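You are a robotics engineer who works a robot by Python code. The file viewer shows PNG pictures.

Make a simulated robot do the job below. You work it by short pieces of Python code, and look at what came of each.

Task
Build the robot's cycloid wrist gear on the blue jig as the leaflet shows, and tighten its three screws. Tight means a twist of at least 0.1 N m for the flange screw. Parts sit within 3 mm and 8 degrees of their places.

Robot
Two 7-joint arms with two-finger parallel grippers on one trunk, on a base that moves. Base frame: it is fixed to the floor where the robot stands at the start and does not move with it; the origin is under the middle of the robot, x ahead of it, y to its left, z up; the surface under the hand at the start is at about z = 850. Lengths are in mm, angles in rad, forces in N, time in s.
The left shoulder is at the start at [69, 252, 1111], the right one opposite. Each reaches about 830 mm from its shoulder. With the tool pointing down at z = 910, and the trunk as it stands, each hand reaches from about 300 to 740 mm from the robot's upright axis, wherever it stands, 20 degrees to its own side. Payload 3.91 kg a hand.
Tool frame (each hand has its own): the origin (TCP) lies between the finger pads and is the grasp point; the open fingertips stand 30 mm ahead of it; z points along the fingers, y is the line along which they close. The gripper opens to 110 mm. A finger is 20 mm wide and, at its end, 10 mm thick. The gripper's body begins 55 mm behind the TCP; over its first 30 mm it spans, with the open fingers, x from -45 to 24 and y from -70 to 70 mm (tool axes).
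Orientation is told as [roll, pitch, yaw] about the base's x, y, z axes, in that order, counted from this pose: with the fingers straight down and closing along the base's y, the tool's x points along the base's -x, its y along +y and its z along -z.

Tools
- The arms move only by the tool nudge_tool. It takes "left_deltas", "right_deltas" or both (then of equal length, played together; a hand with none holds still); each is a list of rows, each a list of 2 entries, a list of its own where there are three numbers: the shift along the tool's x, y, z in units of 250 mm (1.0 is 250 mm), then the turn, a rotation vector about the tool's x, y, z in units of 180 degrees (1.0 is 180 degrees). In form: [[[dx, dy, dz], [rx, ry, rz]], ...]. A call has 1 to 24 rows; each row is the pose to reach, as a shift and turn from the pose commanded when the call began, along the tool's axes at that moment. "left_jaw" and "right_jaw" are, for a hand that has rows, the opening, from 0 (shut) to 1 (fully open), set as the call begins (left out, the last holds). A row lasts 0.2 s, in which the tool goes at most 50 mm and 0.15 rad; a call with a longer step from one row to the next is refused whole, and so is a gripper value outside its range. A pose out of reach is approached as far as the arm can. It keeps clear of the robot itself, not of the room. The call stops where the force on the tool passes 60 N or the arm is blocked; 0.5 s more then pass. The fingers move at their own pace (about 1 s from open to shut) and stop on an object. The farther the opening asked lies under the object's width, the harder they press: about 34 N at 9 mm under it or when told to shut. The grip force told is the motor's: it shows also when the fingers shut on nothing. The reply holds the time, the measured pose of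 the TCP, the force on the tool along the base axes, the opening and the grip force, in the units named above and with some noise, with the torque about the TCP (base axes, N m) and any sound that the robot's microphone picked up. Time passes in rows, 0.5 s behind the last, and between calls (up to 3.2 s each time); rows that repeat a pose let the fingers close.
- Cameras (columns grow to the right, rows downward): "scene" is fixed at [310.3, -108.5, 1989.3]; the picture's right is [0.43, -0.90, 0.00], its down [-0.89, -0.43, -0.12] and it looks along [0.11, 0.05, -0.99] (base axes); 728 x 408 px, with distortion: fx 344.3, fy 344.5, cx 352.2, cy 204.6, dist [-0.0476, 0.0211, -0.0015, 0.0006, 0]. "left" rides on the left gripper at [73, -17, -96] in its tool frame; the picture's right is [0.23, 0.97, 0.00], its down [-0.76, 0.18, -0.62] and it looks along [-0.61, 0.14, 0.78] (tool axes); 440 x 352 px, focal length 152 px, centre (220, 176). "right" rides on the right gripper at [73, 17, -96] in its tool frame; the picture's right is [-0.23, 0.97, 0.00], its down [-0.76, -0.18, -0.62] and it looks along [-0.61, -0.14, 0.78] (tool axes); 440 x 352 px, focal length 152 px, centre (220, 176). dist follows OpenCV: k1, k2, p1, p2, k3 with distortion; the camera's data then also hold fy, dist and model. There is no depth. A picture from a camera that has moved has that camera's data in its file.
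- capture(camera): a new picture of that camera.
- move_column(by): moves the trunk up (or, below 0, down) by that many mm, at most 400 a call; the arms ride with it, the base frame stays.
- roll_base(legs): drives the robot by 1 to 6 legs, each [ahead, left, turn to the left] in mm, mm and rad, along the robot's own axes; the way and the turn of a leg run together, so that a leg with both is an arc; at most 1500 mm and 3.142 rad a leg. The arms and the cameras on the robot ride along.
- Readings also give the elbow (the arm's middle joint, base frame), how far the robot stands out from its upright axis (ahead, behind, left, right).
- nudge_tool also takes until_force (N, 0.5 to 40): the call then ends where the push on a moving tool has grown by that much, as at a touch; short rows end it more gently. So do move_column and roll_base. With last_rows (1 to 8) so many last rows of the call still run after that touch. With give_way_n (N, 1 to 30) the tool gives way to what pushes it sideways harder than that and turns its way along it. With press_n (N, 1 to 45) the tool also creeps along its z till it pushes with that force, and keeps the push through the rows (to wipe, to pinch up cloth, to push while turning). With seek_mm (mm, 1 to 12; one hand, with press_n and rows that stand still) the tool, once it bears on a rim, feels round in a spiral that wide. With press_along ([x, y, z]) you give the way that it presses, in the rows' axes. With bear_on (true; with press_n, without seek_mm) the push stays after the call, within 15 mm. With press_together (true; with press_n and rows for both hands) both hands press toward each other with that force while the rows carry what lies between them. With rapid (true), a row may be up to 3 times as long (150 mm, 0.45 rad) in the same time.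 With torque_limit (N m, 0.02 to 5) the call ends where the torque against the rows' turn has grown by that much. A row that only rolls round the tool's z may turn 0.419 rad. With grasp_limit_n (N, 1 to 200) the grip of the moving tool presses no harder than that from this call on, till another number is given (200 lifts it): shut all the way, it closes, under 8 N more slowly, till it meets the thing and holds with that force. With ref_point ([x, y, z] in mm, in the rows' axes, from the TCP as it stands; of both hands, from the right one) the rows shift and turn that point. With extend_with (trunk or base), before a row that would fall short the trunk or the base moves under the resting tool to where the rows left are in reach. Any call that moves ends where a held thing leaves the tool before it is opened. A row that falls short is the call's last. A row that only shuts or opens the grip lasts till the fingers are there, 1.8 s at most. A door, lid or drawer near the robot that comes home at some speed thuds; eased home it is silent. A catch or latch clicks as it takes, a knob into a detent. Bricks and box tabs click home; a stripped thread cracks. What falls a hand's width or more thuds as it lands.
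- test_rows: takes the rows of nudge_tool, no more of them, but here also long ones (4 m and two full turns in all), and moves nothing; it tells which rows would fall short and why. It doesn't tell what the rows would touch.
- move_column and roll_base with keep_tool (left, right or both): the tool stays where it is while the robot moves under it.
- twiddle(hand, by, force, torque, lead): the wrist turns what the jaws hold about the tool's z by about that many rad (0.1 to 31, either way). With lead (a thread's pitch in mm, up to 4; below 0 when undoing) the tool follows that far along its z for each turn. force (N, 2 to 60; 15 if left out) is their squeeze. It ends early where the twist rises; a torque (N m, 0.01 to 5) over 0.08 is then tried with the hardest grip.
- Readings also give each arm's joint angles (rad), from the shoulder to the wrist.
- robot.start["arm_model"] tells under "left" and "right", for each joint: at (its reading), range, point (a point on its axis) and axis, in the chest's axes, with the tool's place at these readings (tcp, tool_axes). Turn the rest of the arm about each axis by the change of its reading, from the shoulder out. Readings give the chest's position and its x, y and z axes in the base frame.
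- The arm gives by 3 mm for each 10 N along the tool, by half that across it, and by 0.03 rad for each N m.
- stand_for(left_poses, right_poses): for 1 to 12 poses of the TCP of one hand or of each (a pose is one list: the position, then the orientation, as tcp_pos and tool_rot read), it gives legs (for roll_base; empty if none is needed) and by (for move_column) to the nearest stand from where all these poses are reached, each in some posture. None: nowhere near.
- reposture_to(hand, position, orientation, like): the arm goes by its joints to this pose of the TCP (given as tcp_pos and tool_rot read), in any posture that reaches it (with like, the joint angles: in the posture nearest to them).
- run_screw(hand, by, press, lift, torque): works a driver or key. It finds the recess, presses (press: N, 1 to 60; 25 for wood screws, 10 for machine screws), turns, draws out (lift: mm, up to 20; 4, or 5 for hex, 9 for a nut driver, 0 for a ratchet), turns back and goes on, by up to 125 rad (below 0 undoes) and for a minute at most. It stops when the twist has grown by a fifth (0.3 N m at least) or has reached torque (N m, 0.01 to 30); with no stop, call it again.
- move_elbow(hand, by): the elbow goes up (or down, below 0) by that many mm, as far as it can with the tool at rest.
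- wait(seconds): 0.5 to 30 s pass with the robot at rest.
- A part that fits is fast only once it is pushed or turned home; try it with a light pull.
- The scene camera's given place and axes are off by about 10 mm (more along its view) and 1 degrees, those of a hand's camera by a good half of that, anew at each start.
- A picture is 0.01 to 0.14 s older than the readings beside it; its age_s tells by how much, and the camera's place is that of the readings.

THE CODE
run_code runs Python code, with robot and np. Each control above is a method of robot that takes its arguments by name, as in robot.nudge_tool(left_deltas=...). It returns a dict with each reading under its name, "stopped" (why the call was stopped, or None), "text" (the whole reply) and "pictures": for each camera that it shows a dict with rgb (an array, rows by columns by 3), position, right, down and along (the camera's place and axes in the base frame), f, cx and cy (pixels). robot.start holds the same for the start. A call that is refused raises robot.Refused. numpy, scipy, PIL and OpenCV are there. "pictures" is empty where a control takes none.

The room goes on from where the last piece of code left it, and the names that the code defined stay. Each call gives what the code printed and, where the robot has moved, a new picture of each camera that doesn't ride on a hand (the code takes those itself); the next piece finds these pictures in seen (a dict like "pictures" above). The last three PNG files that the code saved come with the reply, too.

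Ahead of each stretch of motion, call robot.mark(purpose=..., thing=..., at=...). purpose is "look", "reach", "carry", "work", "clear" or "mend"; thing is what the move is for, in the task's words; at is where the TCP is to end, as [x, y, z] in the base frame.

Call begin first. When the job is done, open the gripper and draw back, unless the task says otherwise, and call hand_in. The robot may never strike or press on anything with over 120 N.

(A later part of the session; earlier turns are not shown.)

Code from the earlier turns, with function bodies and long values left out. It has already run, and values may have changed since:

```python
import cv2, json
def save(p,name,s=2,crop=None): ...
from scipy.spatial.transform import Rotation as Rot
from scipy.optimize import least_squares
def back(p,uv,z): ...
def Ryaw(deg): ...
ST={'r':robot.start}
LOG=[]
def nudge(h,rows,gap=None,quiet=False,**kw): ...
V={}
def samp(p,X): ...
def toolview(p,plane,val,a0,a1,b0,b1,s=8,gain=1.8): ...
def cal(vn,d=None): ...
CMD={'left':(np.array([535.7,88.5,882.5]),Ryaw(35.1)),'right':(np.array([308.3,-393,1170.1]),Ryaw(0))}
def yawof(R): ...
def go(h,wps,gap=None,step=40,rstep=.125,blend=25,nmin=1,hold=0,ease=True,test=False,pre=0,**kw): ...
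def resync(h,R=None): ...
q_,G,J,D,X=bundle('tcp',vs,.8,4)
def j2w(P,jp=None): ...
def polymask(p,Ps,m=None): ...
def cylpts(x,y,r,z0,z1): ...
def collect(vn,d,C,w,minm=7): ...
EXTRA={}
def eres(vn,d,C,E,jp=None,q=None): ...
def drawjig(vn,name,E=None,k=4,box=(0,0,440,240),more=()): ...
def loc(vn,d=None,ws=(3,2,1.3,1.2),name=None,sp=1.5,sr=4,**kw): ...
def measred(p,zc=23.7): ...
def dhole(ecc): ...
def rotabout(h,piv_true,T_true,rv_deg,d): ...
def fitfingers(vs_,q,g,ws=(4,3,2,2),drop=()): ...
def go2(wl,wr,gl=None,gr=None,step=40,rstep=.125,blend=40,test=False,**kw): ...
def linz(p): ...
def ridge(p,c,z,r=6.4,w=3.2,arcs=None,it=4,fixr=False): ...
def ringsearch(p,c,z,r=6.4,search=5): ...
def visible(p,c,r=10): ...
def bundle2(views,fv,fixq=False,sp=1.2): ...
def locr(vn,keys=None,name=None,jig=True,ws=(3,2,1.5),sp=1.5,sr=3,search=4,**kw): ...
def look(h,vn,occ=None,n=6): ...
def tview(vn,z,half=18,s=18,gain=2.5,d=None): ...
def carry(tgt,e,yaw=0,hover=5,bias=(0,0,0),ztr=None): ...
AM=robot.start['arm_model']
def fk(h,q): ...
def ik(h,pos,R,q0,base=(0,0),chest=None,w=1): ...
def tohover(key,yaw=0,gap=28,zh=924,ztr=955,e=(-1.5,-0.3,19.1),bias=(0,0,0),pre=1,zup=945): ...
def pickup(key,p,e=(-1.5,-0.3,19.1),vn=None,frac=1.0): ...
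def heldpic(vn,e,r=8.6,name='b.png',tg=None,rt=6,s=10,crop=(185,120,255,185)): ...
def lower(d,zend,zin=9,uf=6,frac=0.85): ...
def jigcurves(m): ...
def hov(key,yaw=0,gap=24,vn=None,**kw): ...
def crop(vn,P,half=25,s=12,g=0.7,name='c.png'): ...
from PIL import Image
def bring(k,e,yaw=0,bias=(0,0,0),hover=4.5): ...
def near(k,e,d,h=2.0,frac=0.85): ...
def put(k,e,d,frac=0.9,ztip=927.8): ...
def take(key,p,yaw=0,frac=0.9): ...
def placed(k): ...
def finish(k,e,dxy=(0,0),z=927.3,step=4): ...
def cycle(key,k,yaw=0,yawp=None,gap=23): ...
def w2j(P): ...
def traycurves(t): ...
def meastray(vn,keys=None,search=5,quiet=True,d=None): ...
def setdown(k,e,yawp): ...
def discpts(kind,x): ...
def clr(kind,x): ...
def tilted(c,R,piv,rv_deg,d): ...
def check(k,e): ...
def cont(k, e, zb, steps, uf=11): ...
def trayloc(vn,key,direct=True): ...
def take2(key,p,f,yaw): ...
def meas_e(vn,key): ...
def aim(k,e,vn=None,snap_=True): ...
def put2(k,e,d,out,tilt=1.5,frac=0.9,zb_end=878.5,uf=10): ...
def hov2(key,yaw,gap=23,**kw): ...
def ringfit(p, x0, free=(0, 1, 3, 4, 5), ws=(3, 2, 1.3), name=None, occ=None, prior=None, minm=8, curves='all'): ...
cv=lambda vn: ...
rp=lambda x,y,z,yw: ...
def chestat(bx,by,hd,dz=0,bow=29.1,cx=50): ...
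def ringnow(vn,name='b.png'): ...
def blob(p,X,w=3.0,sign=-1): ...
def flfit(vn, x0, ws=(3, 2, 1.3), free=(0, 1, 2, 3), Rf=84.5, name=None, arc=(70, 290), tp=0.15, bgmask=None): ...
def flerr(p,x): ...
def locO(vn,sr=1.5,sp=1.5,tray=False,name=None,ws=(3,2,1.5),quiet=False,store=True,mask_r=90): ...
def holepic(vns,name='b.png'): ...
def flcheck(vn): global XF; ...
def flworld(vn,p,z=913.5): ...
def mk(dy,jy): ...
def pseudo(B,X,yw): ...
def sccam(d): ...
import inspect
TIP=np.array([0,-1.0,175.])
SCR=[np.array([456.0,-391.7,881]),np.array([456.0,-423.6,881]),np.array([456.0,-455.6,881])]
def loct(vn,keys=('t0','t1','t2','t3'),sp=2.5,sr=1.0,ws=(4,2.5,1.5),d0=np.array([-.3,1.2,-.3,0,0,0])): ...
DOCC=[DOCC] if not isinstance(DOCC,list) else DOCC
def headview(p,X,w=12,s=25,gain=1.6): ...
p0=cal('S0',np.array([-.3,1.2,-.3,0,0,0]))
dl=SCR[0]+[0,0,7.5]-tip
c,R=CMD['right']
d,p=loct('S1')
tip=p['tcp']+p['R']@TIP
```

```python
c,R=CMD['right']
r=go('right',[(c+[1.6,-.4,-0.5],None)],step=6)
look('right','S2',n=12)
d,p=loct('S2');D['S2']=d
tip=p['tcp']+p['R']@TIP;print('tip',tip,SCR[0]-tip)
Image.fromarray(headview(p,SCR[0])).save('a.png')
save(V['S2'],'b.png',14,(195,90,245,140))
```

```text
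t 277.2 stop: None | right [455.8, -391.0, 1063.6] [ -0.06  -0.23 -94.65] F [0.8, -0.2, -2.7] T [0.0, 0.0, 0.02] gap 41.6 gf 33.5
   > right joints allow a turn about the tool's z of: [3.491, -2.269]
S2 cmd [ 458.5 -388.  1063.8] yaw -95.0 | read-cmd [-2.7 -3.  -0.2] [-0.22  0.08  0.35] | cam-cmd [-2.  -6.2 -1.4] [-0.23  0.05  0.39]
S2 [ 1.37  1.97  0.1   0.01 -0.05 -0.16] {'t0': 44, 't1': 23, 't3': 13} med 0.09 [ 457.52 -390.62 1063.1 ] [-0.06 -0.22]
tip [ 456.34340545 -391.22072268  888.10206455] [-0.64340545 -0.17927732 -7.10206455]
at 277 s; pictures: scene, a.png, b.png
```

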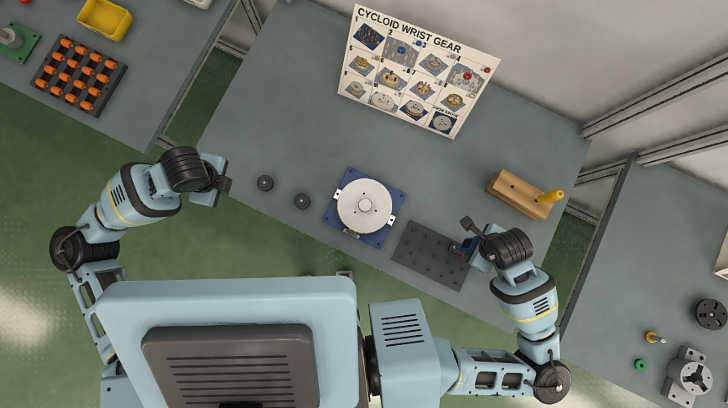

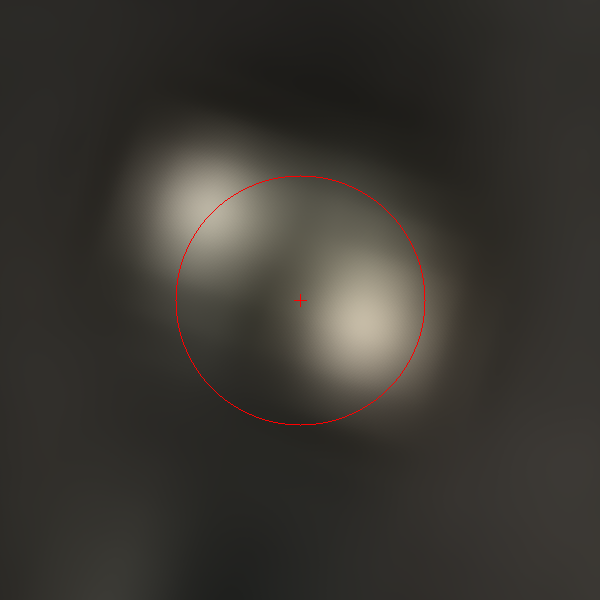

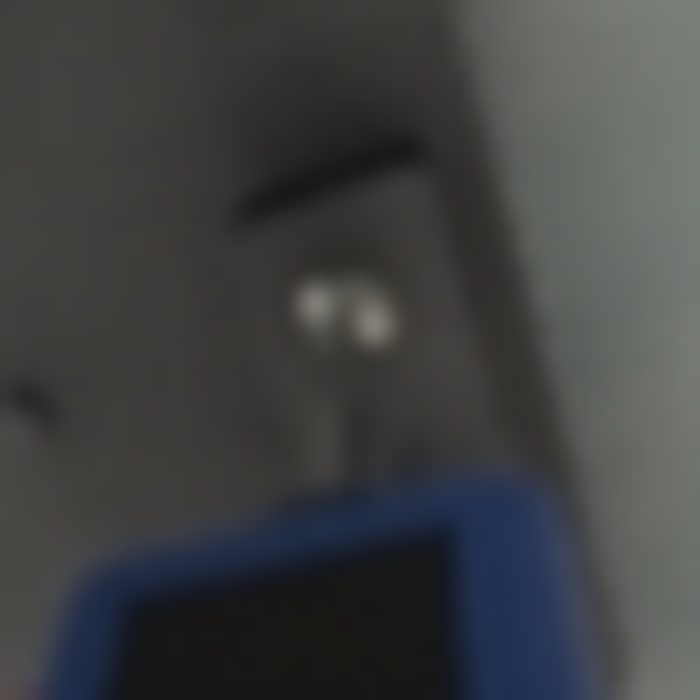

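```python
robot.mark(purpose='work',thing='first flange screw',at=[457,-391,1075])
r=robot.run_screw(hand='right',by=3,press=5,lift=20,torque=0.15);ST['r']=r;LOG.append(r)
print(r['text'])
look('right','S3',n=12)
d,p=loct('S3');D['S3']=d
tip=p['tcp']+p['R']@TIP;print('tip',tip,SCR[0]-tip)
save(V['S3'],'b.png',14,(195,90,245,140))
```

```text
time_s: 356.4
left_tcp_pos: [299.1, 245.7, 1203.7]
left_tool_rot: [0.104, 0.033, -1.341]
left_force: [-0.6, -0.3, -0.4]
left_mean force: [0.05, 0.13, -0.05]
left_wrist_torque: [-0.05, -0.01, 0.0]
left_finger_gap: 14.5
left_gripper_force: 0.2
left_joint angles: [1.667, 0.522, -1.154, 1.878, 1.578, -1.939, -0.583]
left_elbow: [62.7, 415.3, 1272.0]
right_tcp_pos: [446.6, -395.7, 1104.9]
right_tool_rot: [-0.011, 0.089, -2.808]
right_force: [-0.7, 0.0, -4.1]
right_mean force: [0.14, 0.16, -3.0]
right_wrist_torque: [0.03, 0.05, 0.0]
right_finger_gap: 41.6
right_gripper_force: 33.4
right_joint angles: [-0.805, 1.038, 1.278, 2.375, -1.628, 1.916, 0.543]
right_elbow: [233.4, -601.2, 1165.9]
trunk travel left (down, up): [-517.0, -2.0]
robot x, y, heading: [20.0, -78.2, 0.573]
stands out: [461.0, 280.0, 466.0, 619.0]
chest position: [7.4, -89.5, 1264.6]
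chest axes: [[0.8347, 0.5402, -0.107], [-0.5433, 0.8396, 0.0002], [0.0899, 0.058, 0.9943]]
turned: 0.0
stopped: nothing hangs on the bit
S3 cmd [ 458.5 -388.  1063.8] yaw -95.0 | read-cmd [-11.9  -7.7  41.1] [  4.66  -2.79 -65.81] | cam-cmd [-11.6  -9.1  41.2] [  4.53  -2.76 -65.64]
S3 [ 1.89 -0.21 -0.3  -0.08 -0.15 -0.15] {'t0': 13, 't1': 26, 't2': 8, 't3': 28} med 0.13 [ 448.64 -396.63 1104.7 ] [4.57 2.22]
tip [ 462.26419745 -388.90910535  930.39506999] [ -6.56419745  -2.49089465 -49.39506999]
at 356 s; pictures: scene, b.png
```

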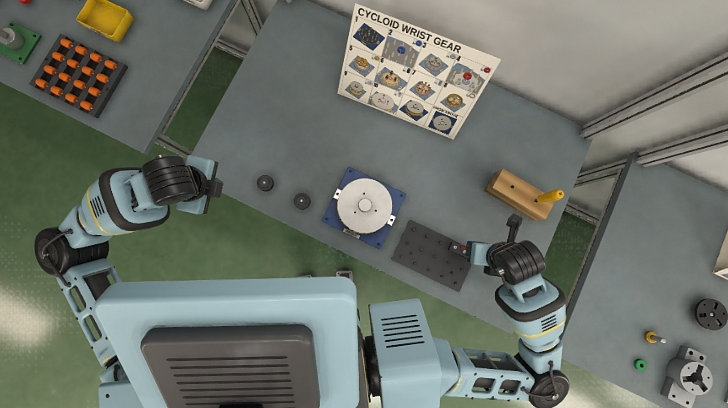

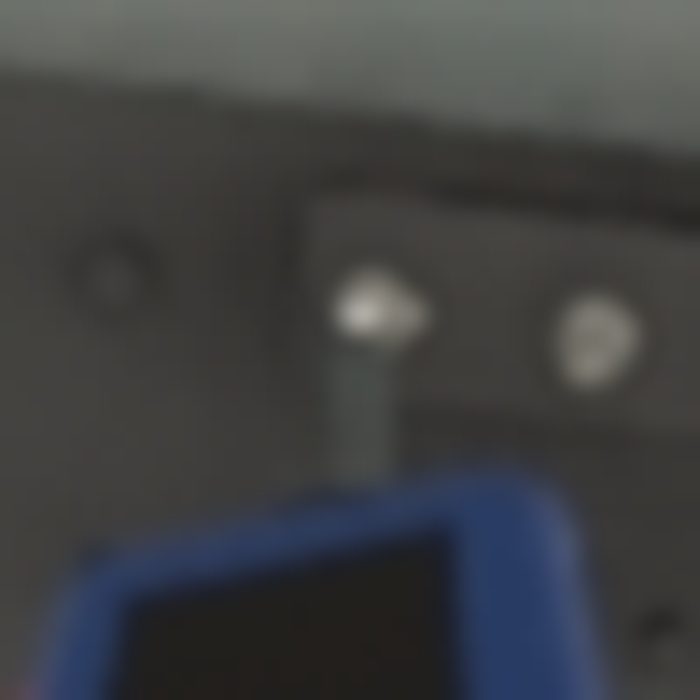

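```python
resync('right');resync('left')
save(V['S3'],'a.png',2.5)
Image.fromarray(np.hstack([headview(p,S,s=16) for S in SCR])).save('b.png')
save(seen['scene'],'c.png',10,(430,205,520,290))
print(r.keys())
print(p['position'],p['tcp'])
```

```text
dict_keys(['stopped', 'text', 'time_s', 'left_tcp_pos', 'left_tool_rot', 'left_force', 'left_mean force', 'left_wrist_torque', 'left_finger_gap', 'left_gripper_force', 'left_joint angles', 'left_elbow', 'right_tcp_pos', 'right_tool_rot', 'right_force', 'right_mean force', 'right_wrist_torque', 'right_finger_gap', 'right_gripper_force', 'right_joint angles', 'right_elbow', 'trunk travel left (down, up)', 'robot x, y, heading', 'stands out', 'chest position', 'chest axes', 'turned', 'pictures'])
[ 523.22804892 -393.5757787  1214.36826348] [ 448.63700287 -396.62714252 1104.69576267]
at 356 s; pictures: a.png, b.png, c.png
```

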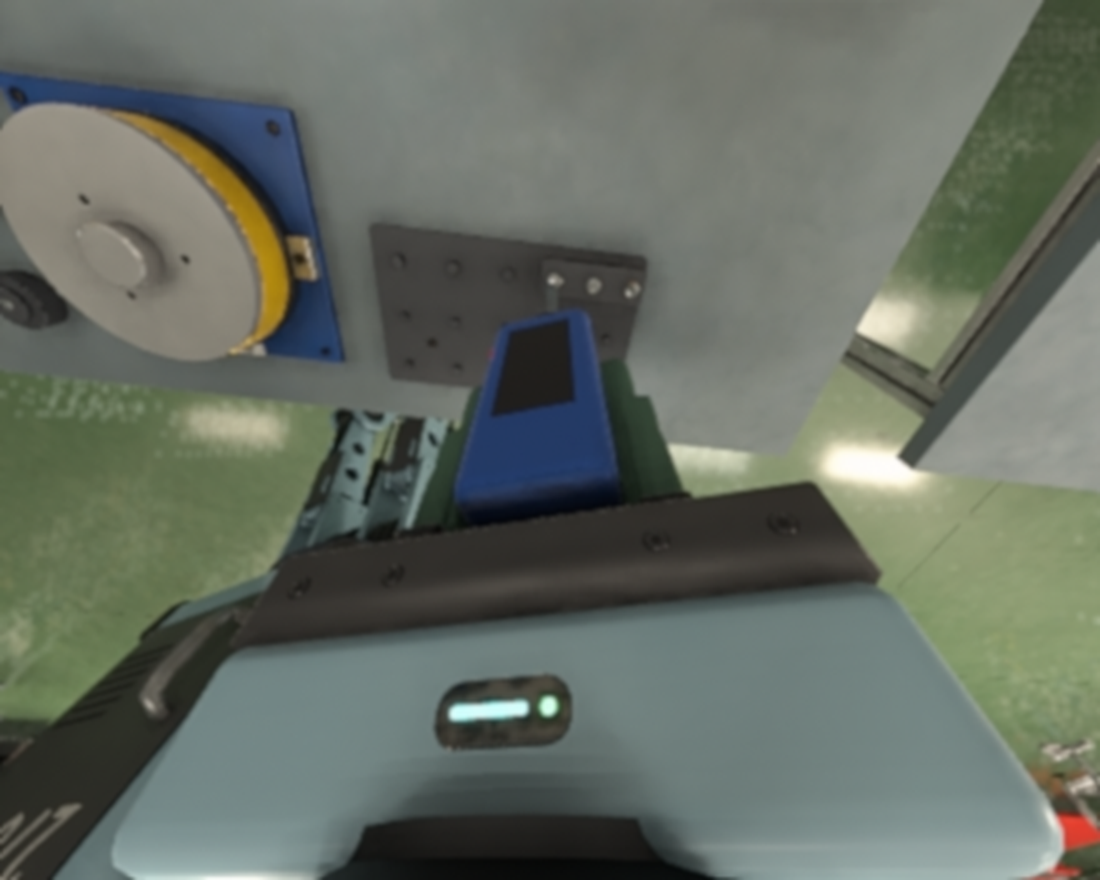

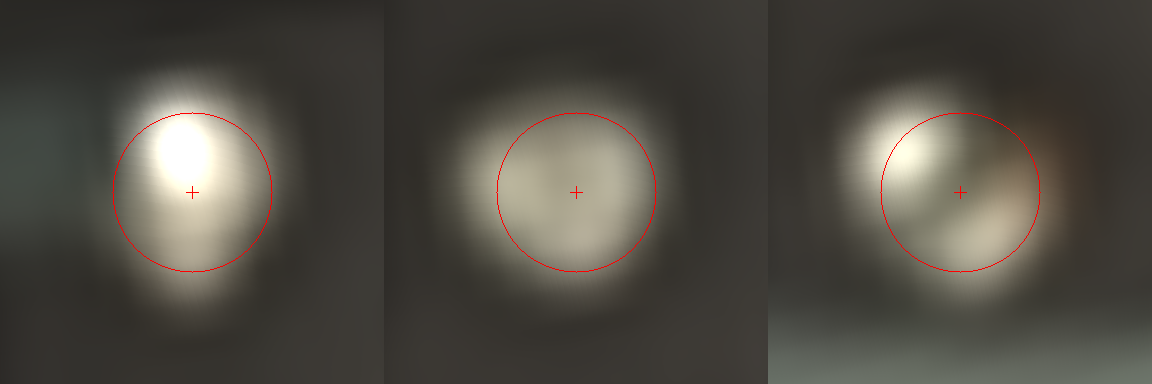

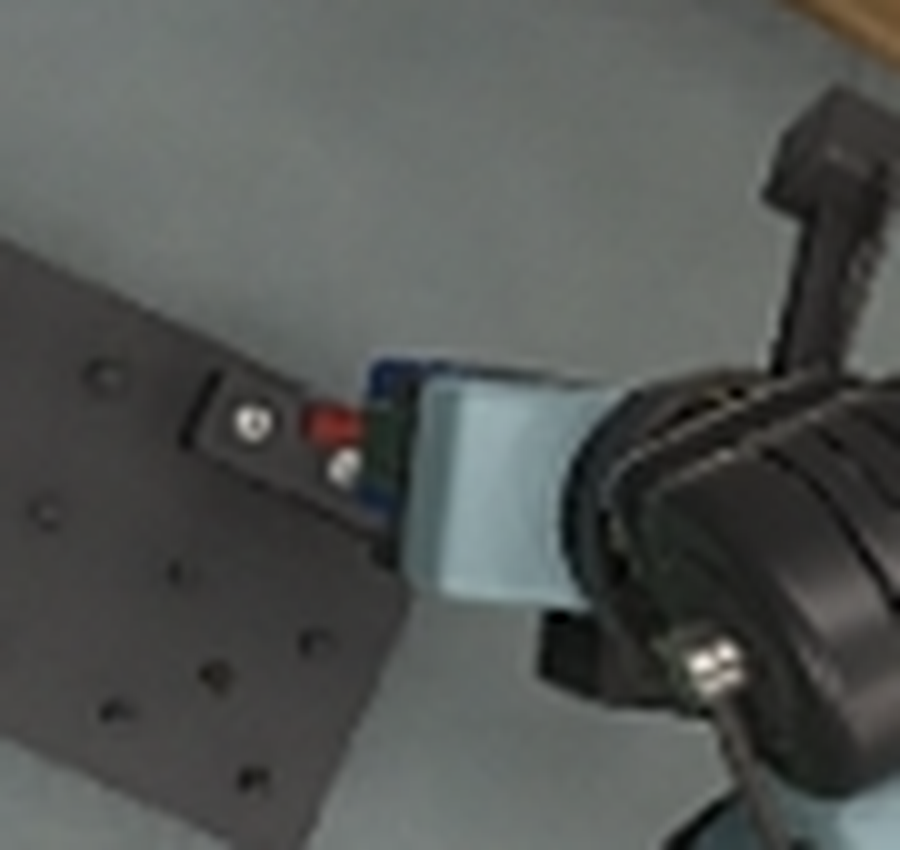

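```python
for rr in LOG[-5:]:
    print(rr['time_s'],rr['right_joint angles'],rr['chest position'],rr['chest axes'][2],rr['trunk travel left (down, up)'],rr['left_tcp_pos'],rr['right_elbow'])
am=robot.start['arm_model']['right']
print(am if len(str(am))<3000 else str(am)[:3000])
ims=[]
for vn in('B5','S0','S1','S2','S3'):
    pp=cal(vn,D[vn]);ims.append(toolview(pp,'x',0,-15,15,100,200,s=8,gain=1.3 if vn=='B5' else 2.6))
Image.fromarray(np.hstack(ims)).save('a.png')
```

```text
272.9 [-0.393, 1.792, 0.401, 1.178, -1.346, 1.527, -1.213] [10.0, -86.7, 1262.3] [0.1036, 0.0668, 0.9924] [-514.0, 0.0] [309.1, 253.5, 1142.0] [395.3, -521.1, 1316.5]
275.4 [-0.805, 1.086, 1.155, 2.32, -1.67, 1.899, -0.606] [8.0, -87.8, 1264.4] [0.0928, 0.0599, 0.9939] [-514.0, 0.0] [309.2, 253.6, 1142.2] [249.4, -596.3, 1170.2]
276.7 [-0.815, 1.075, 1.11, 2.327, -1.705, 1.862, -0.604] [7.6, -88.1, 1264.4] [0.0924, 0.0596, 0.9939] [-514.0, 0.0] [308.8, 253.5, 1142.1] [246.5, -601.0, 1172.3]
277.2 [-0.813, 1.079, 1.11, 2.32, -1.705, 1.861, -0.607] [7.7, -88.1, 1264.4] [0.0925, 0.0596, 0.9939] [-514.0, 0.0] [308.9, 253.4, 1142.1] [244.6, -600.4, 1168.9]
356.4 [-0.805, 1.038, 1.278, 2.375, -1.628, 1.916, 0.543] [7.4, -89.5, 1264.6] [0.0899, 0.058, 0.9943] [-517.0, -2.0] [299.1, 245.7, 1203.7] [233.4, -601.2, 1165.9]
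{'at': [0.69359, 1.95948, 0.44, 2.093, -0.89134, 1.87169, -2.46022], 'range': [[-1.15192, 2.96706], [-0.40143, 2.56563], [-2.56563, 2.56563], [0.03491, 2.51327], [-2.86234, 2.86234], [-2.00713, 2.00713], [-3.00197, 3.00197]], 'point': [[20.0, -182.0, 0.0], [20.0, -252.0, 0.0], [-4.2, -344.4, 29.1], [-47.3, -555.1, 123.4], [2.7, -517.7, 205.0], [108.3, -392.0, 334.2], [135.0, -392.0, 286.1]], 'axis': [[0.0, -1.0, 0.0], [-0.769, 0.0, -0.6393], [-0.2422, -0.9254, 0.2914], [-0.8628, 0.3428, 0.3716], [0.5055, 0.6015, 0.6186], [-0.5511, 0.7767, -0.305], [0.4843, 0.0001, -0.8749]], 'slides': [False, False, False, False, False, False, False], 'tcp': [200.3, -392.0, 168.0], 'tool_axes': [[-0.8749, 0.0, -0.4843], [0.0, 1.0, 0.0001], [0.4843, 0.0001, -0.8749]]}
at 356 s; pictures: a.png
```

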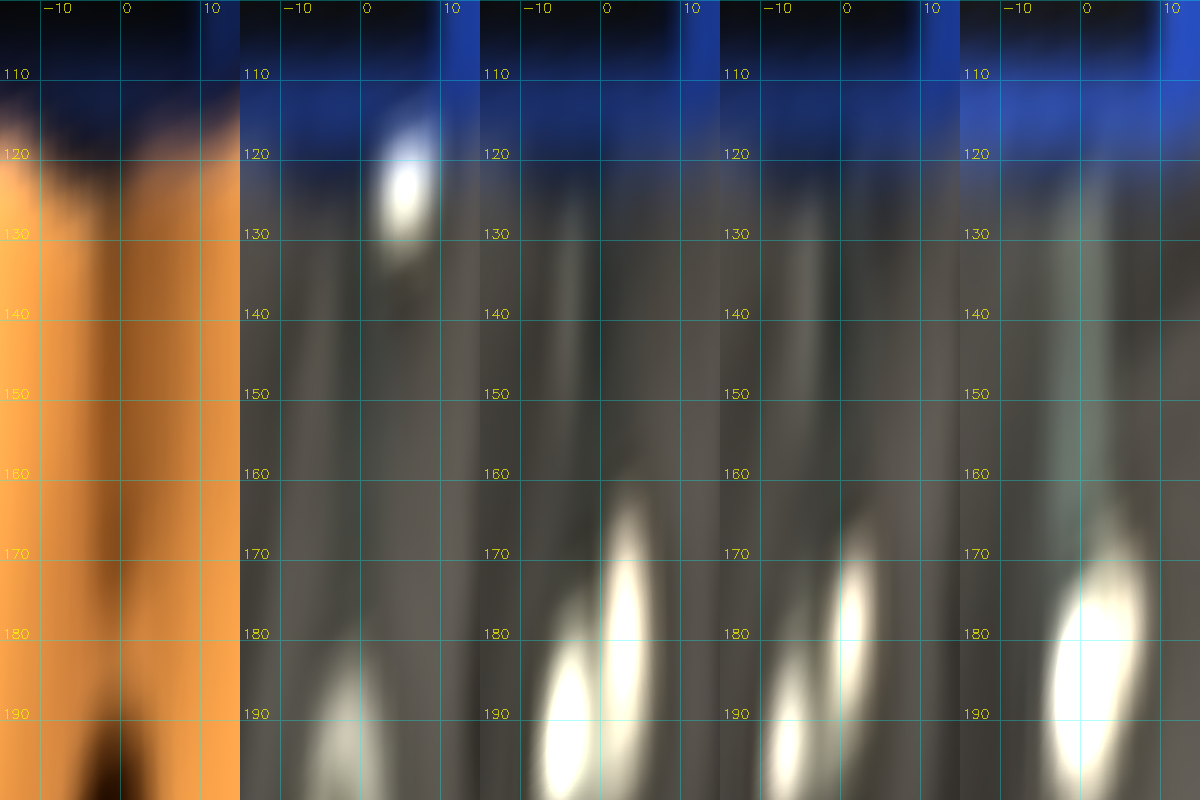

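```python
print(len(LOG))
prev=None
for rr in LOG:
    if 'left_tcp_pos' not in rr: continue
    L=np.array(rr['left_tcp_pos']);Rr=np.array(rr['right_tcp_pos']);lean=np.degrees(np.arccos(min(1,rr['chest axes'][2][2])))
    lean=np.degrees(np.hypot(*rr['chest axes'][2][:2]))
    if prev is not None and (rr['time_s']-prev[2]>3 or rr['time_s']>262):
        print('%.1f dt %.1f'%(rr['time_s'],rr['time_s']-prev[2]),'dL',(L-prev[0]).round(1),'dR',(Rr-prev[1]).round(1),'lean %.2f'%lean,rr['chest position'],rr['trunk travel left (down, up)'],str(rr['stopped'])[:40])
    prev=(L,Rr,rr['time_s'])
for rr in LOG[-2:]:print(rr['left_joint angles'],rr['left_tool_rot'],rr['left_elbow'],rr['robot x, y, heading'],rr['stands out'])
```

```text
141
28.3 dt 17.9 dL [ -1.3   1.8 -24.9] dR [-2.5 -0.6  1.2] lean 27.88 [51.2, 0.3, 1117.7] [-375.0, 139.0] None
44.2 dt 3.6 dL [ 0.5 -0.8 -6.3] dR [0.2 0.1 0. ] lean 27.94 [53.3, 0.3, 1118.2] [-372.0, 142.0] stopped in row 2 (left hand): it sank an
60.2 dt 4.8 dL [ -1.2  -0.5 -16.3] dR [0. 0. 0.] lean 27.79 [51.4, -0.5, 1119.2] [-374.0, 140.0] stopped in row 2 (left hand): it sank an
82.2 dt 10.4 dL [ 1.8  1.  -6. ] dR [-0.3 -0.3  0. ] lean 27.73 [51.1, -0.5, 1120.0] [-375.0, 139.0] stopped in row 2 (left hand): it sank an
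88.4 dt 3.7 dL [ 81.8 324.4  26.8] dR [ 144.5  138.8 -246.2] lean 27.75 [51.1, -0.1, 1119.6] [-375.0, 139.0] None
96.7 dt 4.7 dL [ 1.4  2.  -2.2] dR [  9.8  58.7 -10. ] lean 27.74 [50.7, 142.2, 1120.0] [-378.0, 137.0] None
164.1 dt 3.3 dL [-0.2  0.2 -0.1] dR [-161.6 -274.6   -5.8] lean 27.86 [52.8, 142.7, 1118.2] [-374.0, 141.0] None
179.0 dt 3.1 dL [ 0.7 -1.2 -0.2] dR [ -92.3 -156.1   -6.5] lean 27.75 [51.5, 141.6, 1118.9] [-375.0, 139.0] None
196.8 dt 3.2 dL [-0.1  0.1  0. ] dR [  1.   -2.5 -33. ] lean 27.79 [51.1, 141.3, 1119.0] [-375.0, 139.0] None
221.4 dt 3.3 dL [ 0.   0.  -0.2] dR [-110.5 -346.4   -7.1] lean 27.71 [52.2, 141.2, 1120.5] [-375.0, 139.0] None
232.6 dt 3.7 dL [ -35.4   39.5 -113.4] dR [ 125.1 -146.5   21.6] lean 27.81 [51.0, 142.5, 1119.6] [-376.0, 139.0] None
238.0 dt 3.5 dL [ -99.1 -361.2   41.1] dR [0.2 0.3 0.2] lean 27.90 [52.1, 141.1, 1118.5] [-376.0, 139.0] None
242.3 dt 3.6 dL [  2.2   1.5 -32.9] dR [-0.1  0.1  0. ] lean 27.89 [51.8, 141.0, 1118.5] [-373.0, 141.0] stopped in row 14 (left hand): the force
246.9 dt 4.6 dL [ 38.1 291.9  86.1] dR [  0.4  -2.3 -58.5] lean 27.78 [51.7, 143.0, 1119.6] [-373.0, 141.0] None
265.4 dt 8.0 dL [-110.3   -9.6  141.6] dR [ 257.1 -401.1  171. ] lean 7.70 [11.8, -85.7, 1260.5] [-514.0, 0.0] None
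268.3 dt 2.9 dL [ 0.2  0.4 -0.1] dR [ -5.7  11.2 -37.7] lean 7.53 [11.2, -85.0, 1261.3] [-514.0, 0.0] None
269.7 dt 1.4 dL [-0.3 -0.5  0.3] dR [  1.3   2.3 -90. ] lean 7.49 [10.9, -85.4, 1261.3] [-514.0, 0.0] None
270.7 dt 1.0 dL [ 0.1  0.1 -0.1] dR [-1.   0.5  1.1] lean 7.50 [11.0, -85.4, 1261.3] [-514.0, 0.0] None
272.9 dt 2.2 dL [ 0.3 -0.1 -0.1] dR [ 0.8 -1.4 91.3] lean 7.06 [10.0, -86.7, 1262.3] [-514.0, 0.0] None
275.4 dt 2.5 dL [0.1 0.1 0.2] dR [-241.4   72.8  -45.7] lean 6.33 [8.0, -87.8, 1264.4] [-514.0, 0.0] None
276.7 dt 1.3 dL [-0.4 -0.1 -0.1] dR [ -2.6   3.2 -15.6] lean 6.30 [7.6, -88.1, 1264.4] [-514.0, 0.0] None
277.2 dt 0.5 dL [ 0.1 -0.1  0. ] dR [ 2.4 -0.2  0.8] lean 6.30 [7.7, -88.1, 1264.4] [-514.0, 0.0] None
356.4 dt 79.2 dL [-9.8 -7.7 61.6] dR [-9.2 -4.7 41.3] lean 6.13 [7.4, -89.5, 1264.6] [-517.0, -2.0] nothing hangs on the bit
[1.567, 0.52, -1.216, 1.806, 1.546, -1.88, -0.651] [-0.001, -0.005, -1.342] [64.5, 415.8, 1237.4] [19.9, -78.2, 0.573] [480.0, 280.0, 464.0, 626.0]
[1.667, 0.522, -1.154, 1.878, 1.578, -1.939, -0.583] [0.104, 0.033, -1.341] [62.7, 415.3, 1272.0] [20.0, -78.2, 0.573] [461.0, 280.0, 466.0, 619.0]
at 356 s; pictures: none, as the robot has not moved
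```

```python
def chestof(dz,back_,left_=0,hd=.573):
    f=dz/-141.;lean=np.radians(7.7+20.2*f**.8);ah=-11+67*f**.8
    Rz=Rot.from_euler('z',hd).as_matrix()
    return np.array([20,-78.2,0])+Rz@[ah-back_,left_,1260.5+dz],Rz@Rot.from_euler('y',lean).as_matrix()
q0=np.array(ST['r']['right_joint angles']);qd=np.array([-0.393,1.792,0.401,1.178,-1.346,1.527,-1.213])
PS={'s1lo':(456,-391,1055),'s1hi':(456,-391,1100),'s3':(456,-456,1060),'pA':(446.6,-115.7,1125),'pB':(478.7,-60.3,1125),'pBlo':(478.7,-60.3,1088),'pC':(414.6,-60.2,1125),'dhi':(697,-466,1115),'dlo':(697,-466,1032)}
for dz in (0,-50,-100,-140):
  for bk in (0,60,120):
    ch=chestof(dz,bk);o=[]
    for k,P_ in PS.items():
        q,e,m=ik('right',np.array(P_,float),Ryaw(-95),qd if k[0]=='d' else q0,chest=ch,w=2)
        rg=np.array(AM['right']['range']);j=np.argmin(np.minimum(q-rg[:,0],rg[:,1]-q))+1
        o.append('%s %.2f(j%d)%s'%(k,m,j,'!' if e>1 else ''))
    print(dz,bk,' '.join(o))
```

```text
0 0 s1lo 0.19(j4) s1hi 0.12(j6) s3 0.16(j6) pA 0.28(j4) pB 0.26(j2) pBlo 0.24(j2) pC 0.25(j2) dhi 0.49(j6) dlo 0.54(j1)
0 60 s1lo 0.30(j1) s1hi 0.21(j6) s3 0.23(j6) pA 0.29(j1) pB 0.16(j2) pBlo 0.14(j2) pC 0.17(j2) dhi 0.38(j1) dlo 0.26(j1)
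0 120 s1lo 0.30(j1) s1hi 0.30(j1) s3 0.30(j1) pA 0.21(j2) pB 0.03(j2) pBlo 0.02(j2) pC 0.07(j2) dhi 0.00(j1)! dlo 0.00(j1)!
-50 0 s1lo 0.14(j4) s1hi 0.05(j6) s3 0.11(j6) pA 0.23(j4) pB 0.30(j1) pBlo 0.29(j1) pC 0.25(j4) dhi 0.29(j6) dlo 0.40(j6)
-50 60 s1lo 0.19(j6) s1hi 0.09(j6) s3 0.14(j6) pA 0.30(j1) pB 0.25(j2) pBlo 0.25(j2) pC 0.25(j2) dhi 0.44(j6) dlo 0.62(j6)
-50 120 s1lo 0.26(j6) s1hi 0.15(j6) s3 0.19(j6) pA 0.30(j1) pB 0.13(j2) pBlo 0.13(j2) pC 0.16(j2) dhi 0.39(j2) dlo 0.29(j1)
-100 0 s1lo 0.08(j6) s1hi 0.00(j6) s3 0.06(j6) pA 0.24(j4) pB 0.30(j6) pBlo 0.32(j6) pC 0.26(j4) dhi 0.30(j6) dlo 0.19(j6)
-100 60 s1lo 0.09(j6) s1hi 0.00(j6) s3 0.06(j6) pA 0.29(j6) pB 0.27(j2) pBlo 0.29(j2) pC 0.25(j2) dhi 0.30(j6) dlo 0.45(j6)
-100 120 s1lo 0.13(j6) s1hi 0.01(j6) s3 0.08(j6) pA 0.29(j6) pB 0.16(j2) pBlo 0.18(j2) pC 0.17(j2) dhi 0.33(j6) dlo 0.51(j2)
-140 0 s1lo 0.02(j6) s1hi 0.00(j1)! s3 0.02(j6) pA 0.28(j4) pB 0.29(j6) pBlo 0.29(j6) pC 0.29(j6) dhi 0.29(j6) dlo 0.07(j6)
-140 60 s1lo 0.01(j6) s1hi 0.00(j1)! s3 0.00(j6) pA 0.28(j6) pB 0.25(j2) pBlo 0.29(j2) pC 0.24(j2) dhi 0.29(j6) dlo 0.31(j6)
-140 120 s1lo 0.02(j6) s1hi 0.00(j1)! s3 0.00(j6) pA 0.28(j6) pB 0.15(j2) pBlo 0.18(j2) pC 0.16(j2) dhi 0.29(j6) dlo 0.42(j6)
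at 356 s; pictures: none, as the robot has not moved
```

```python
TIP=np.array([-0.2,0.1,175.])
resync('right');print(CMD['right'][0],yawof(CMD['right'][1]))
YS=-161
tgt=SCR[0]+[0,0,175+24]-D['S3'][:3]
robot.mark(purpose='mend',thing='first flange screw',at=tgt.round().tolist())
r=go('right',[(tgt,YS)],step=8,rstep=.03,until_force=4)
print(r['left_tcp_pos'],r['left_tool_rot'],r['chest position'],r['chest axes'][2],r['trunk travel left (down, up)'],r['right_joint angles'])
look('right','S4',n=12)
d,p=loct('S4',sr=2.5);D['S4']=d
tip=p['tcp']+p['R']@TIP;print('tip',tip,SCR[0]-tip)
Image.fromarray(np.hstack([headview(p,S,s=16) for S in SCR])).save('a.png')
save(V['S4'],'b.png',14,(195,90,245,140))
```

```text
[ 446.74830169 -396.41328588 1104.99337554] -160.79776823337647
t 358.1 stop: None | right [453.7, -389.7, 1078.4] [  -0.23    0.29 -160.83] F [-0.2, -0.5, -2.1] T [0.0, 0.02, 0.02] gap 41.6 gf 33.6
   > right joints allow a turn about the tool's z of: [2.443, -3.491]
[299.2, 245.7, 1203.7] [0.104, 0.033, -1.341] [7.5, -89.5, 1264.6] [0.09, 0.058, 0.9942] [-517.0, -2.0] [-0.833, 1.091, 1.171, 2.328, -1.656, 1.88, 0.562]
S4 cmd [ 453.8 -391.2 1080.3] yaw -161.0 | read-cmd [-0.1  1.5 -1.9] [ 0.31 -0.2   0.17] | cam-cmd [-0.2 -1.9 -1.6] [0.2  0.03 0.27]
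S4 [ 0.68 -0.28  0.3  -0.56 -0.75 -1.03] {'t0': 15, 't1': 26, 't2': 9, 't3': 28} med 0.16 [ 454.34 -391.69 1078.85] [0.12 0.23]
tip [ 454.5690656  -391.15889345  903.85361551] [  1.1309344   -0.24110655 -22.85361551]
at 358 s; pictures: scene, a.png, b.png
```

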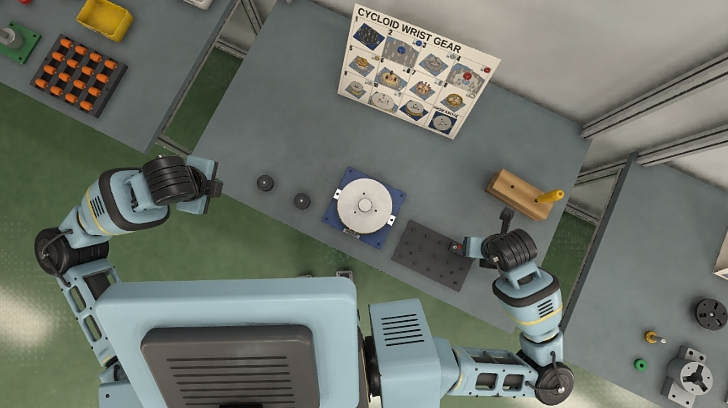

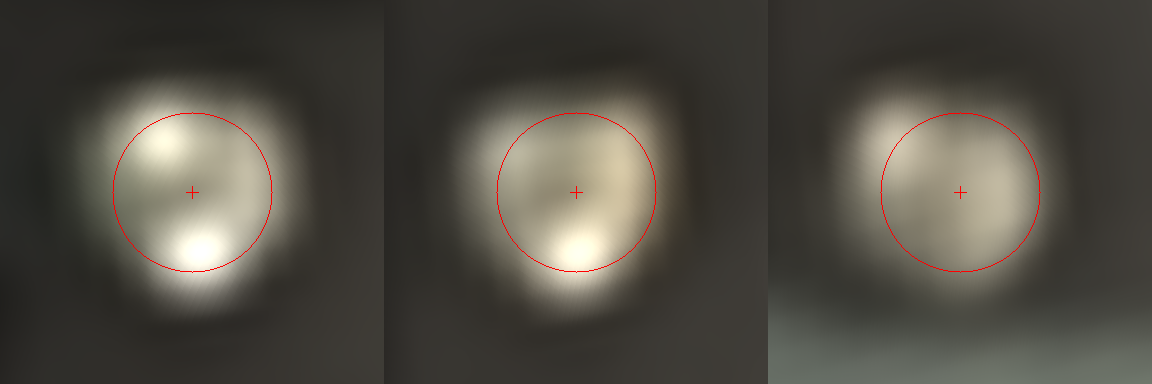

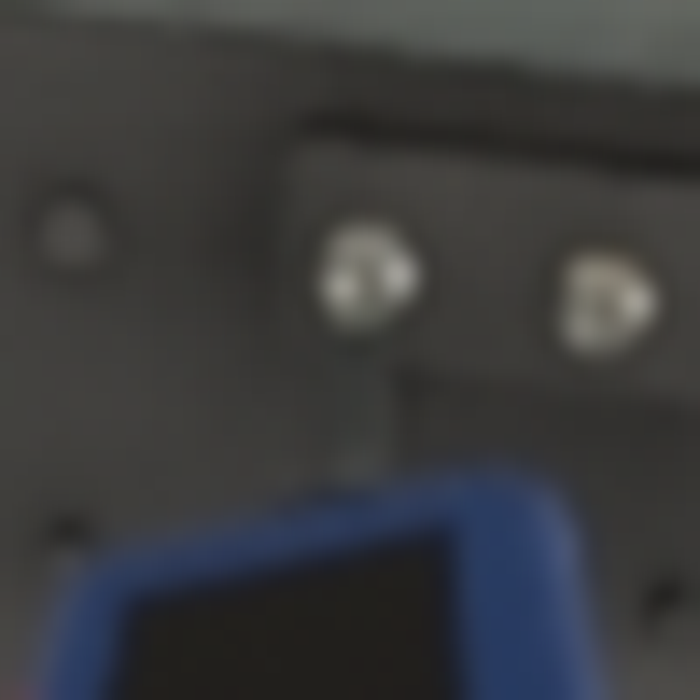

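```python
SCR[0]=np.array([455.6,-391.5,881]);SCR[1]=np.array([455.5,-423.4,881]);SCR[2]=np.array([455.5,-455.4,881])
def aimview(vn,S,name='a.png'):
    p=cal(vn,D[vn]);tip=p['tcp']+p['R']@TIP;print('tip',tip.round(2),'to go',(S-tip).round(2),'head in tool',((S-p['tcp'])@p['R']).round(2))
    a=headview(p,S,s=25);b=toolview(p,'x',0,-15,15,135,210,s=8,gain=2.)
    Image.fromarray(np.hstack([a,b[:600]])).save(name);return p,tip
dl=SCR[0]+[0,0,7]-tip;c,R=CMD['right']
robot.mark(purpose='reach',thing='first flange screw',at=(p['tcp']+dl).round().tolist())
r=go('right',[(c+dl,None)],step=6,until_force=3)
look('right','S5',n=12)
D['S5'],p=loct('S5',sr=2.5);p,tip=aimview('S5',SCR[0])
save(V['S5'],'b.png',14,(195,90,245,140))
```

```text
t 359.3 stop: None | right [453.9, -392.0, 1065.5] [  -0.23    0.29 -160.89] F [-0.6, -0.9, -4.0] T [-0.01, 0.0, 0.0] gap 41.6 gf 34.0
   > right joints allow a turn about the tool's z of: [2.443, -3.491]
S5 cmd [ 454.8 -391.5 1064.4] yaw -161.0 | read-cmd [-0.9 -0.5  1.1] [ 0.31 -0.2   0.11] | cam-cmd [-0.8 -2.7  1.3] [ 0.2  -0.03  0.22]
S5 [ 1.19  0.16 -0.12 -0.47 -0.92 -1.49] {'t0': 15, 't1': 26, 't2': 8, 't3': 28} med 0.15 [ 455.15 -392.96 1065.5 ] [0.16 0.23]
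tip [ 455.49 -392.42  890.5 ] to go [ 0.11  0.92 -9.5 ] head in tool [  0.16  -0.71 184.5 ]
at 359 s; pictures: scene, a.png, b.png
```

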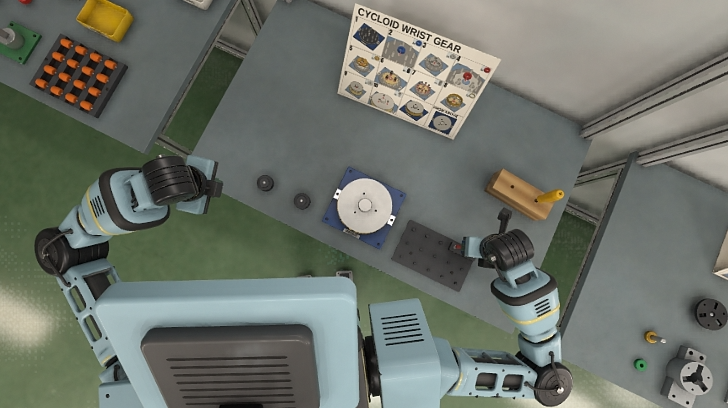

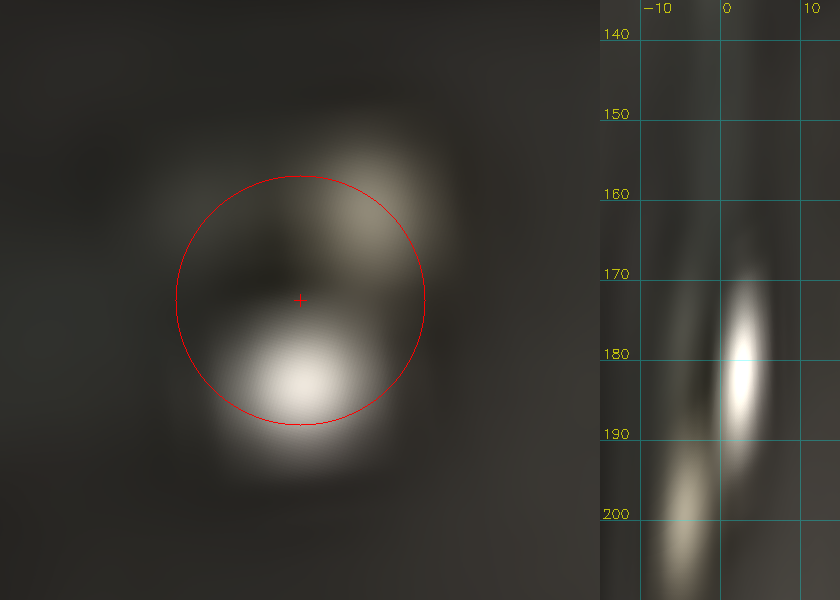

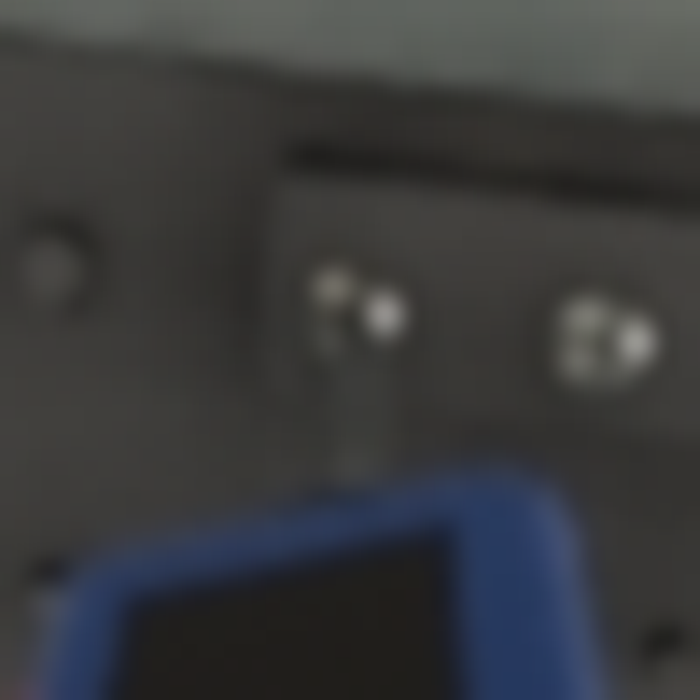

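```python
c,R=CMD['right']
robot.mark(purpose='reach',thing='first flange screw',at=[455,-392,1054])
r=go('right',[(c+[0.1,0.7,-3],None),(c+[0.1,0.7,-19],None)],step=1.5,blend=0.5,ease=False,until_force=2.5)
look('right','S6',n=12)
D['S6'],p=loct('S6',sr=2.5);p,tip=aimview('S6',SCR[0])
save(V['S6'],'b.png',14,(195,90,245,140))
```

```text
t 361.0 stop: stopped in row 6 (right hand): the force on the tool changed by as much as was asked; the commanded pose now lies on the row's line, as far along as the tool got | right [453.9, -390.6, 1060.0] [  -0.23    0.29 -160.83] F [-0.8, 0.1, -4.1] T [-0.03, 0.01, 0.0] gap 41.6 gf 33.3
   > right joints allow a turn about the tool's z of: [2.443, -3.491]
   > stopped in row 6 (right hand): the force on the tool changed by as much as was asked; the commanded pose now lies on the row's line, as far along as the tool got
   resync [ 454.2 -391.5 1060.7]
S6 cmd [ 454.2 -391.5 1060.7] yaw -160.8 | read-cmd [-0.3  0.9 -0.7] [ 0.05 -0.09 -0.07] | cam-cmd [ 0.3 -0.9  0.7] [-0.05  0.09  0.07]
S6 [ 0.49  0.19 -0.46 -0.53 -0.89 -1.19] {'t0': 15, 't1': 26, 't2': 8, 't3': 28} med 0.14 [ 454.69 -391.33 1060.21] [0.16 0.23]
tip [ 455.01 -390.8   885.21] to go [ 0.59 -0.7  -4.21] head in tool [  0.11   0.97 179.21]
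at 361 s; pictures: scene, a.png, b.png
```

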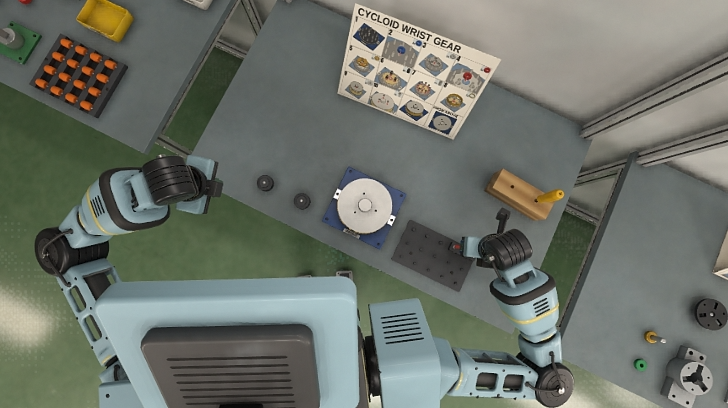

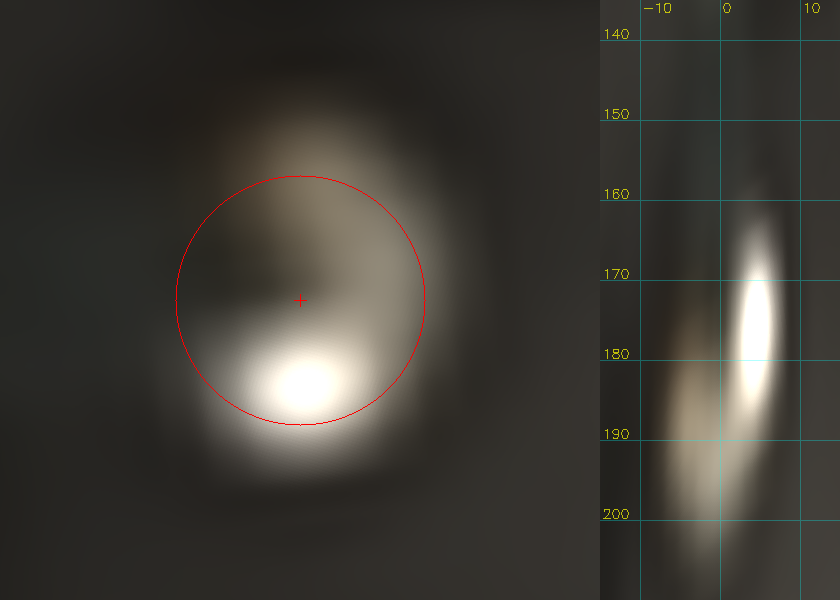

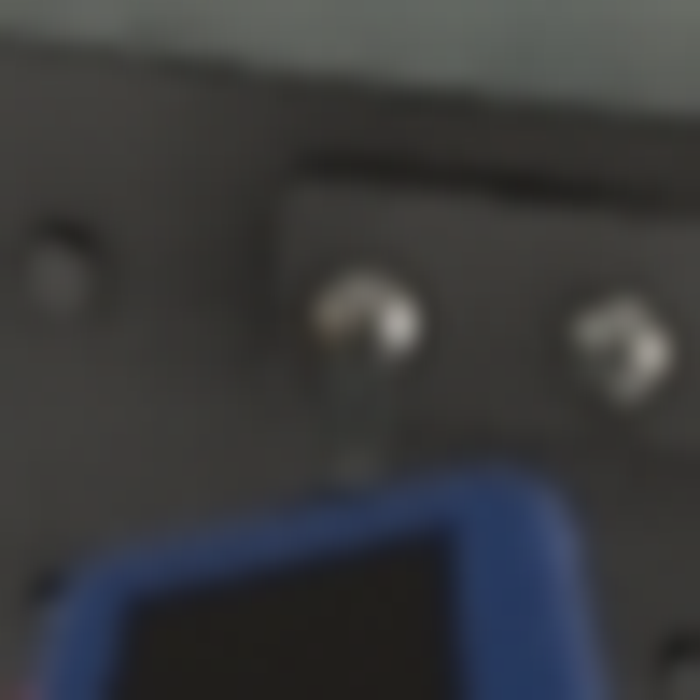

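```python
TIP=np.array([-0.2,0.1,177.5])
c,R=CMD['right']
robot.mark(purpose='work',thing='first flange screw',at=[455,-392,1056])
r=go('right',[(c+[0.4,-0.7,-1],None)],step=1.5,hold=3,press_n=5)
print(r.get('right_mean force'))
look('right','S7',n=12)
D['S7'],p=loct('S7',sr=2.5);p,tip=aimview('S7',SCR[0])
```

```text
t 362.3 stop: None | right [454.1, -390.9, 1058.2] [  -0.23    0.4  -160.83] F [0.6, 0.2, 3.1] T [-0.01, -0.03, 0.0] gap 41.6 gf 33.9
   > right joints allow a turn about the tool's z of: [2.443, -3.491]
   resync [ 454.7 -392.1 1057.7]
[0.38, 0.04, 1.86]
S7 cmd [ 454.7 -392.1 1057.7] yaw -160.8 | read-cmd [-0.6  1.2  0.5] [ 0.11 -0.08 -0.04] | cam-cmd [ 0.6 -1.1 -0.5] [-0.11  0.07  0.06]
S7 [ 0.03 -0.05  0.4  -0.48 -0.64 -1.08] {'t0': 15, 't1': 26, 't2': 8, 't3': 28} med 0.15 [ 454.71 -392.06 1058.13] [0.27 0.21]
tip [ 455.38 -391.57  880.64] to go [0.22 0.07 0.36] head in tool [  0.03   0.11 177.14]
at 364 s; pictures: scene, a.png
```

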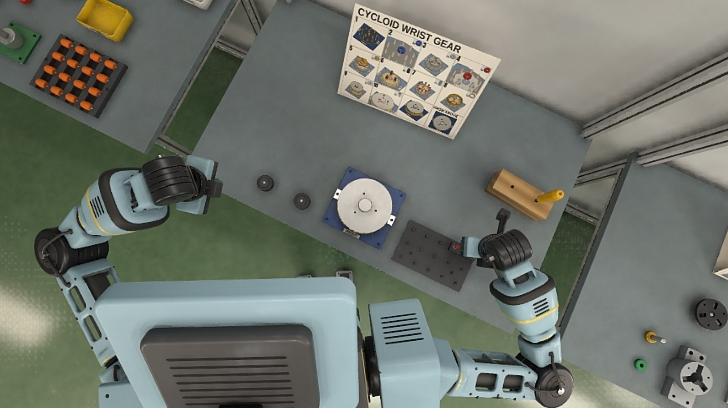

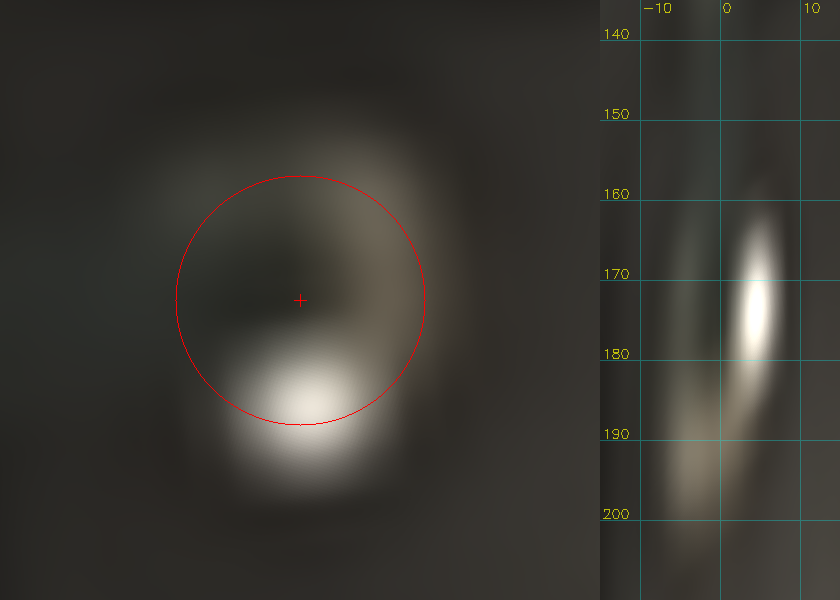

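```python
rows=[[[0,0,0],[0,0,-a/180]] for a in np.linspace(8,92,12)]+[[[0,0,0],[0,0,-92/180]]]*2
r=nudge('right',rows,press_n=4);resync('right')
print(r.get('right_mean force'),r['left_tcp_pos'])
look('right','S8',n=12)
D['S8'],p=loct('S8',sr=2.5);p,tip=aimview('S8',SCR[0])
save(V['S8'],'b.png',14,(195,90,245,140))
```

```text
t 370.4 stop: None | right [454.1, -390.7, 1058.3] [  0.23   0.34 -68.7 ] F [-0.2, -0.1, 0.3] T [0.0, -0.01, -0.01] gap 41.6 gf 33.7
   > right joints allow a turn about the tool's z of: [4.014, -1.92]
[0.68, 0.41, 0.35] [299.0, 245.8, 1203.7]
S8 cmd [ 454.5 -392.2 1058.8] yaw -68.7 | read-cmd [-0.4  1.5 -0.5] [0.05 0.08 0.02] | cam-cmd [ 0.4 -1.5  0.5] [-0.05 -0.08 -0.02]
S8 [ 0.62  1.23  0.42 -0.03 -0.15 -1.15] {'t0': 38, 't1': 24, 't2': 13} med 0.09 [ 455.14 -390.96 1059.19] [0.18 0.35]
tip [ 455.86 -390.01  881.7 ] to go [-0.26 -1.49 -0.7 ] head in tool [ -1.5   -0.68 178.19]
at 370 s; pictures: scene, a.png, b.png
```

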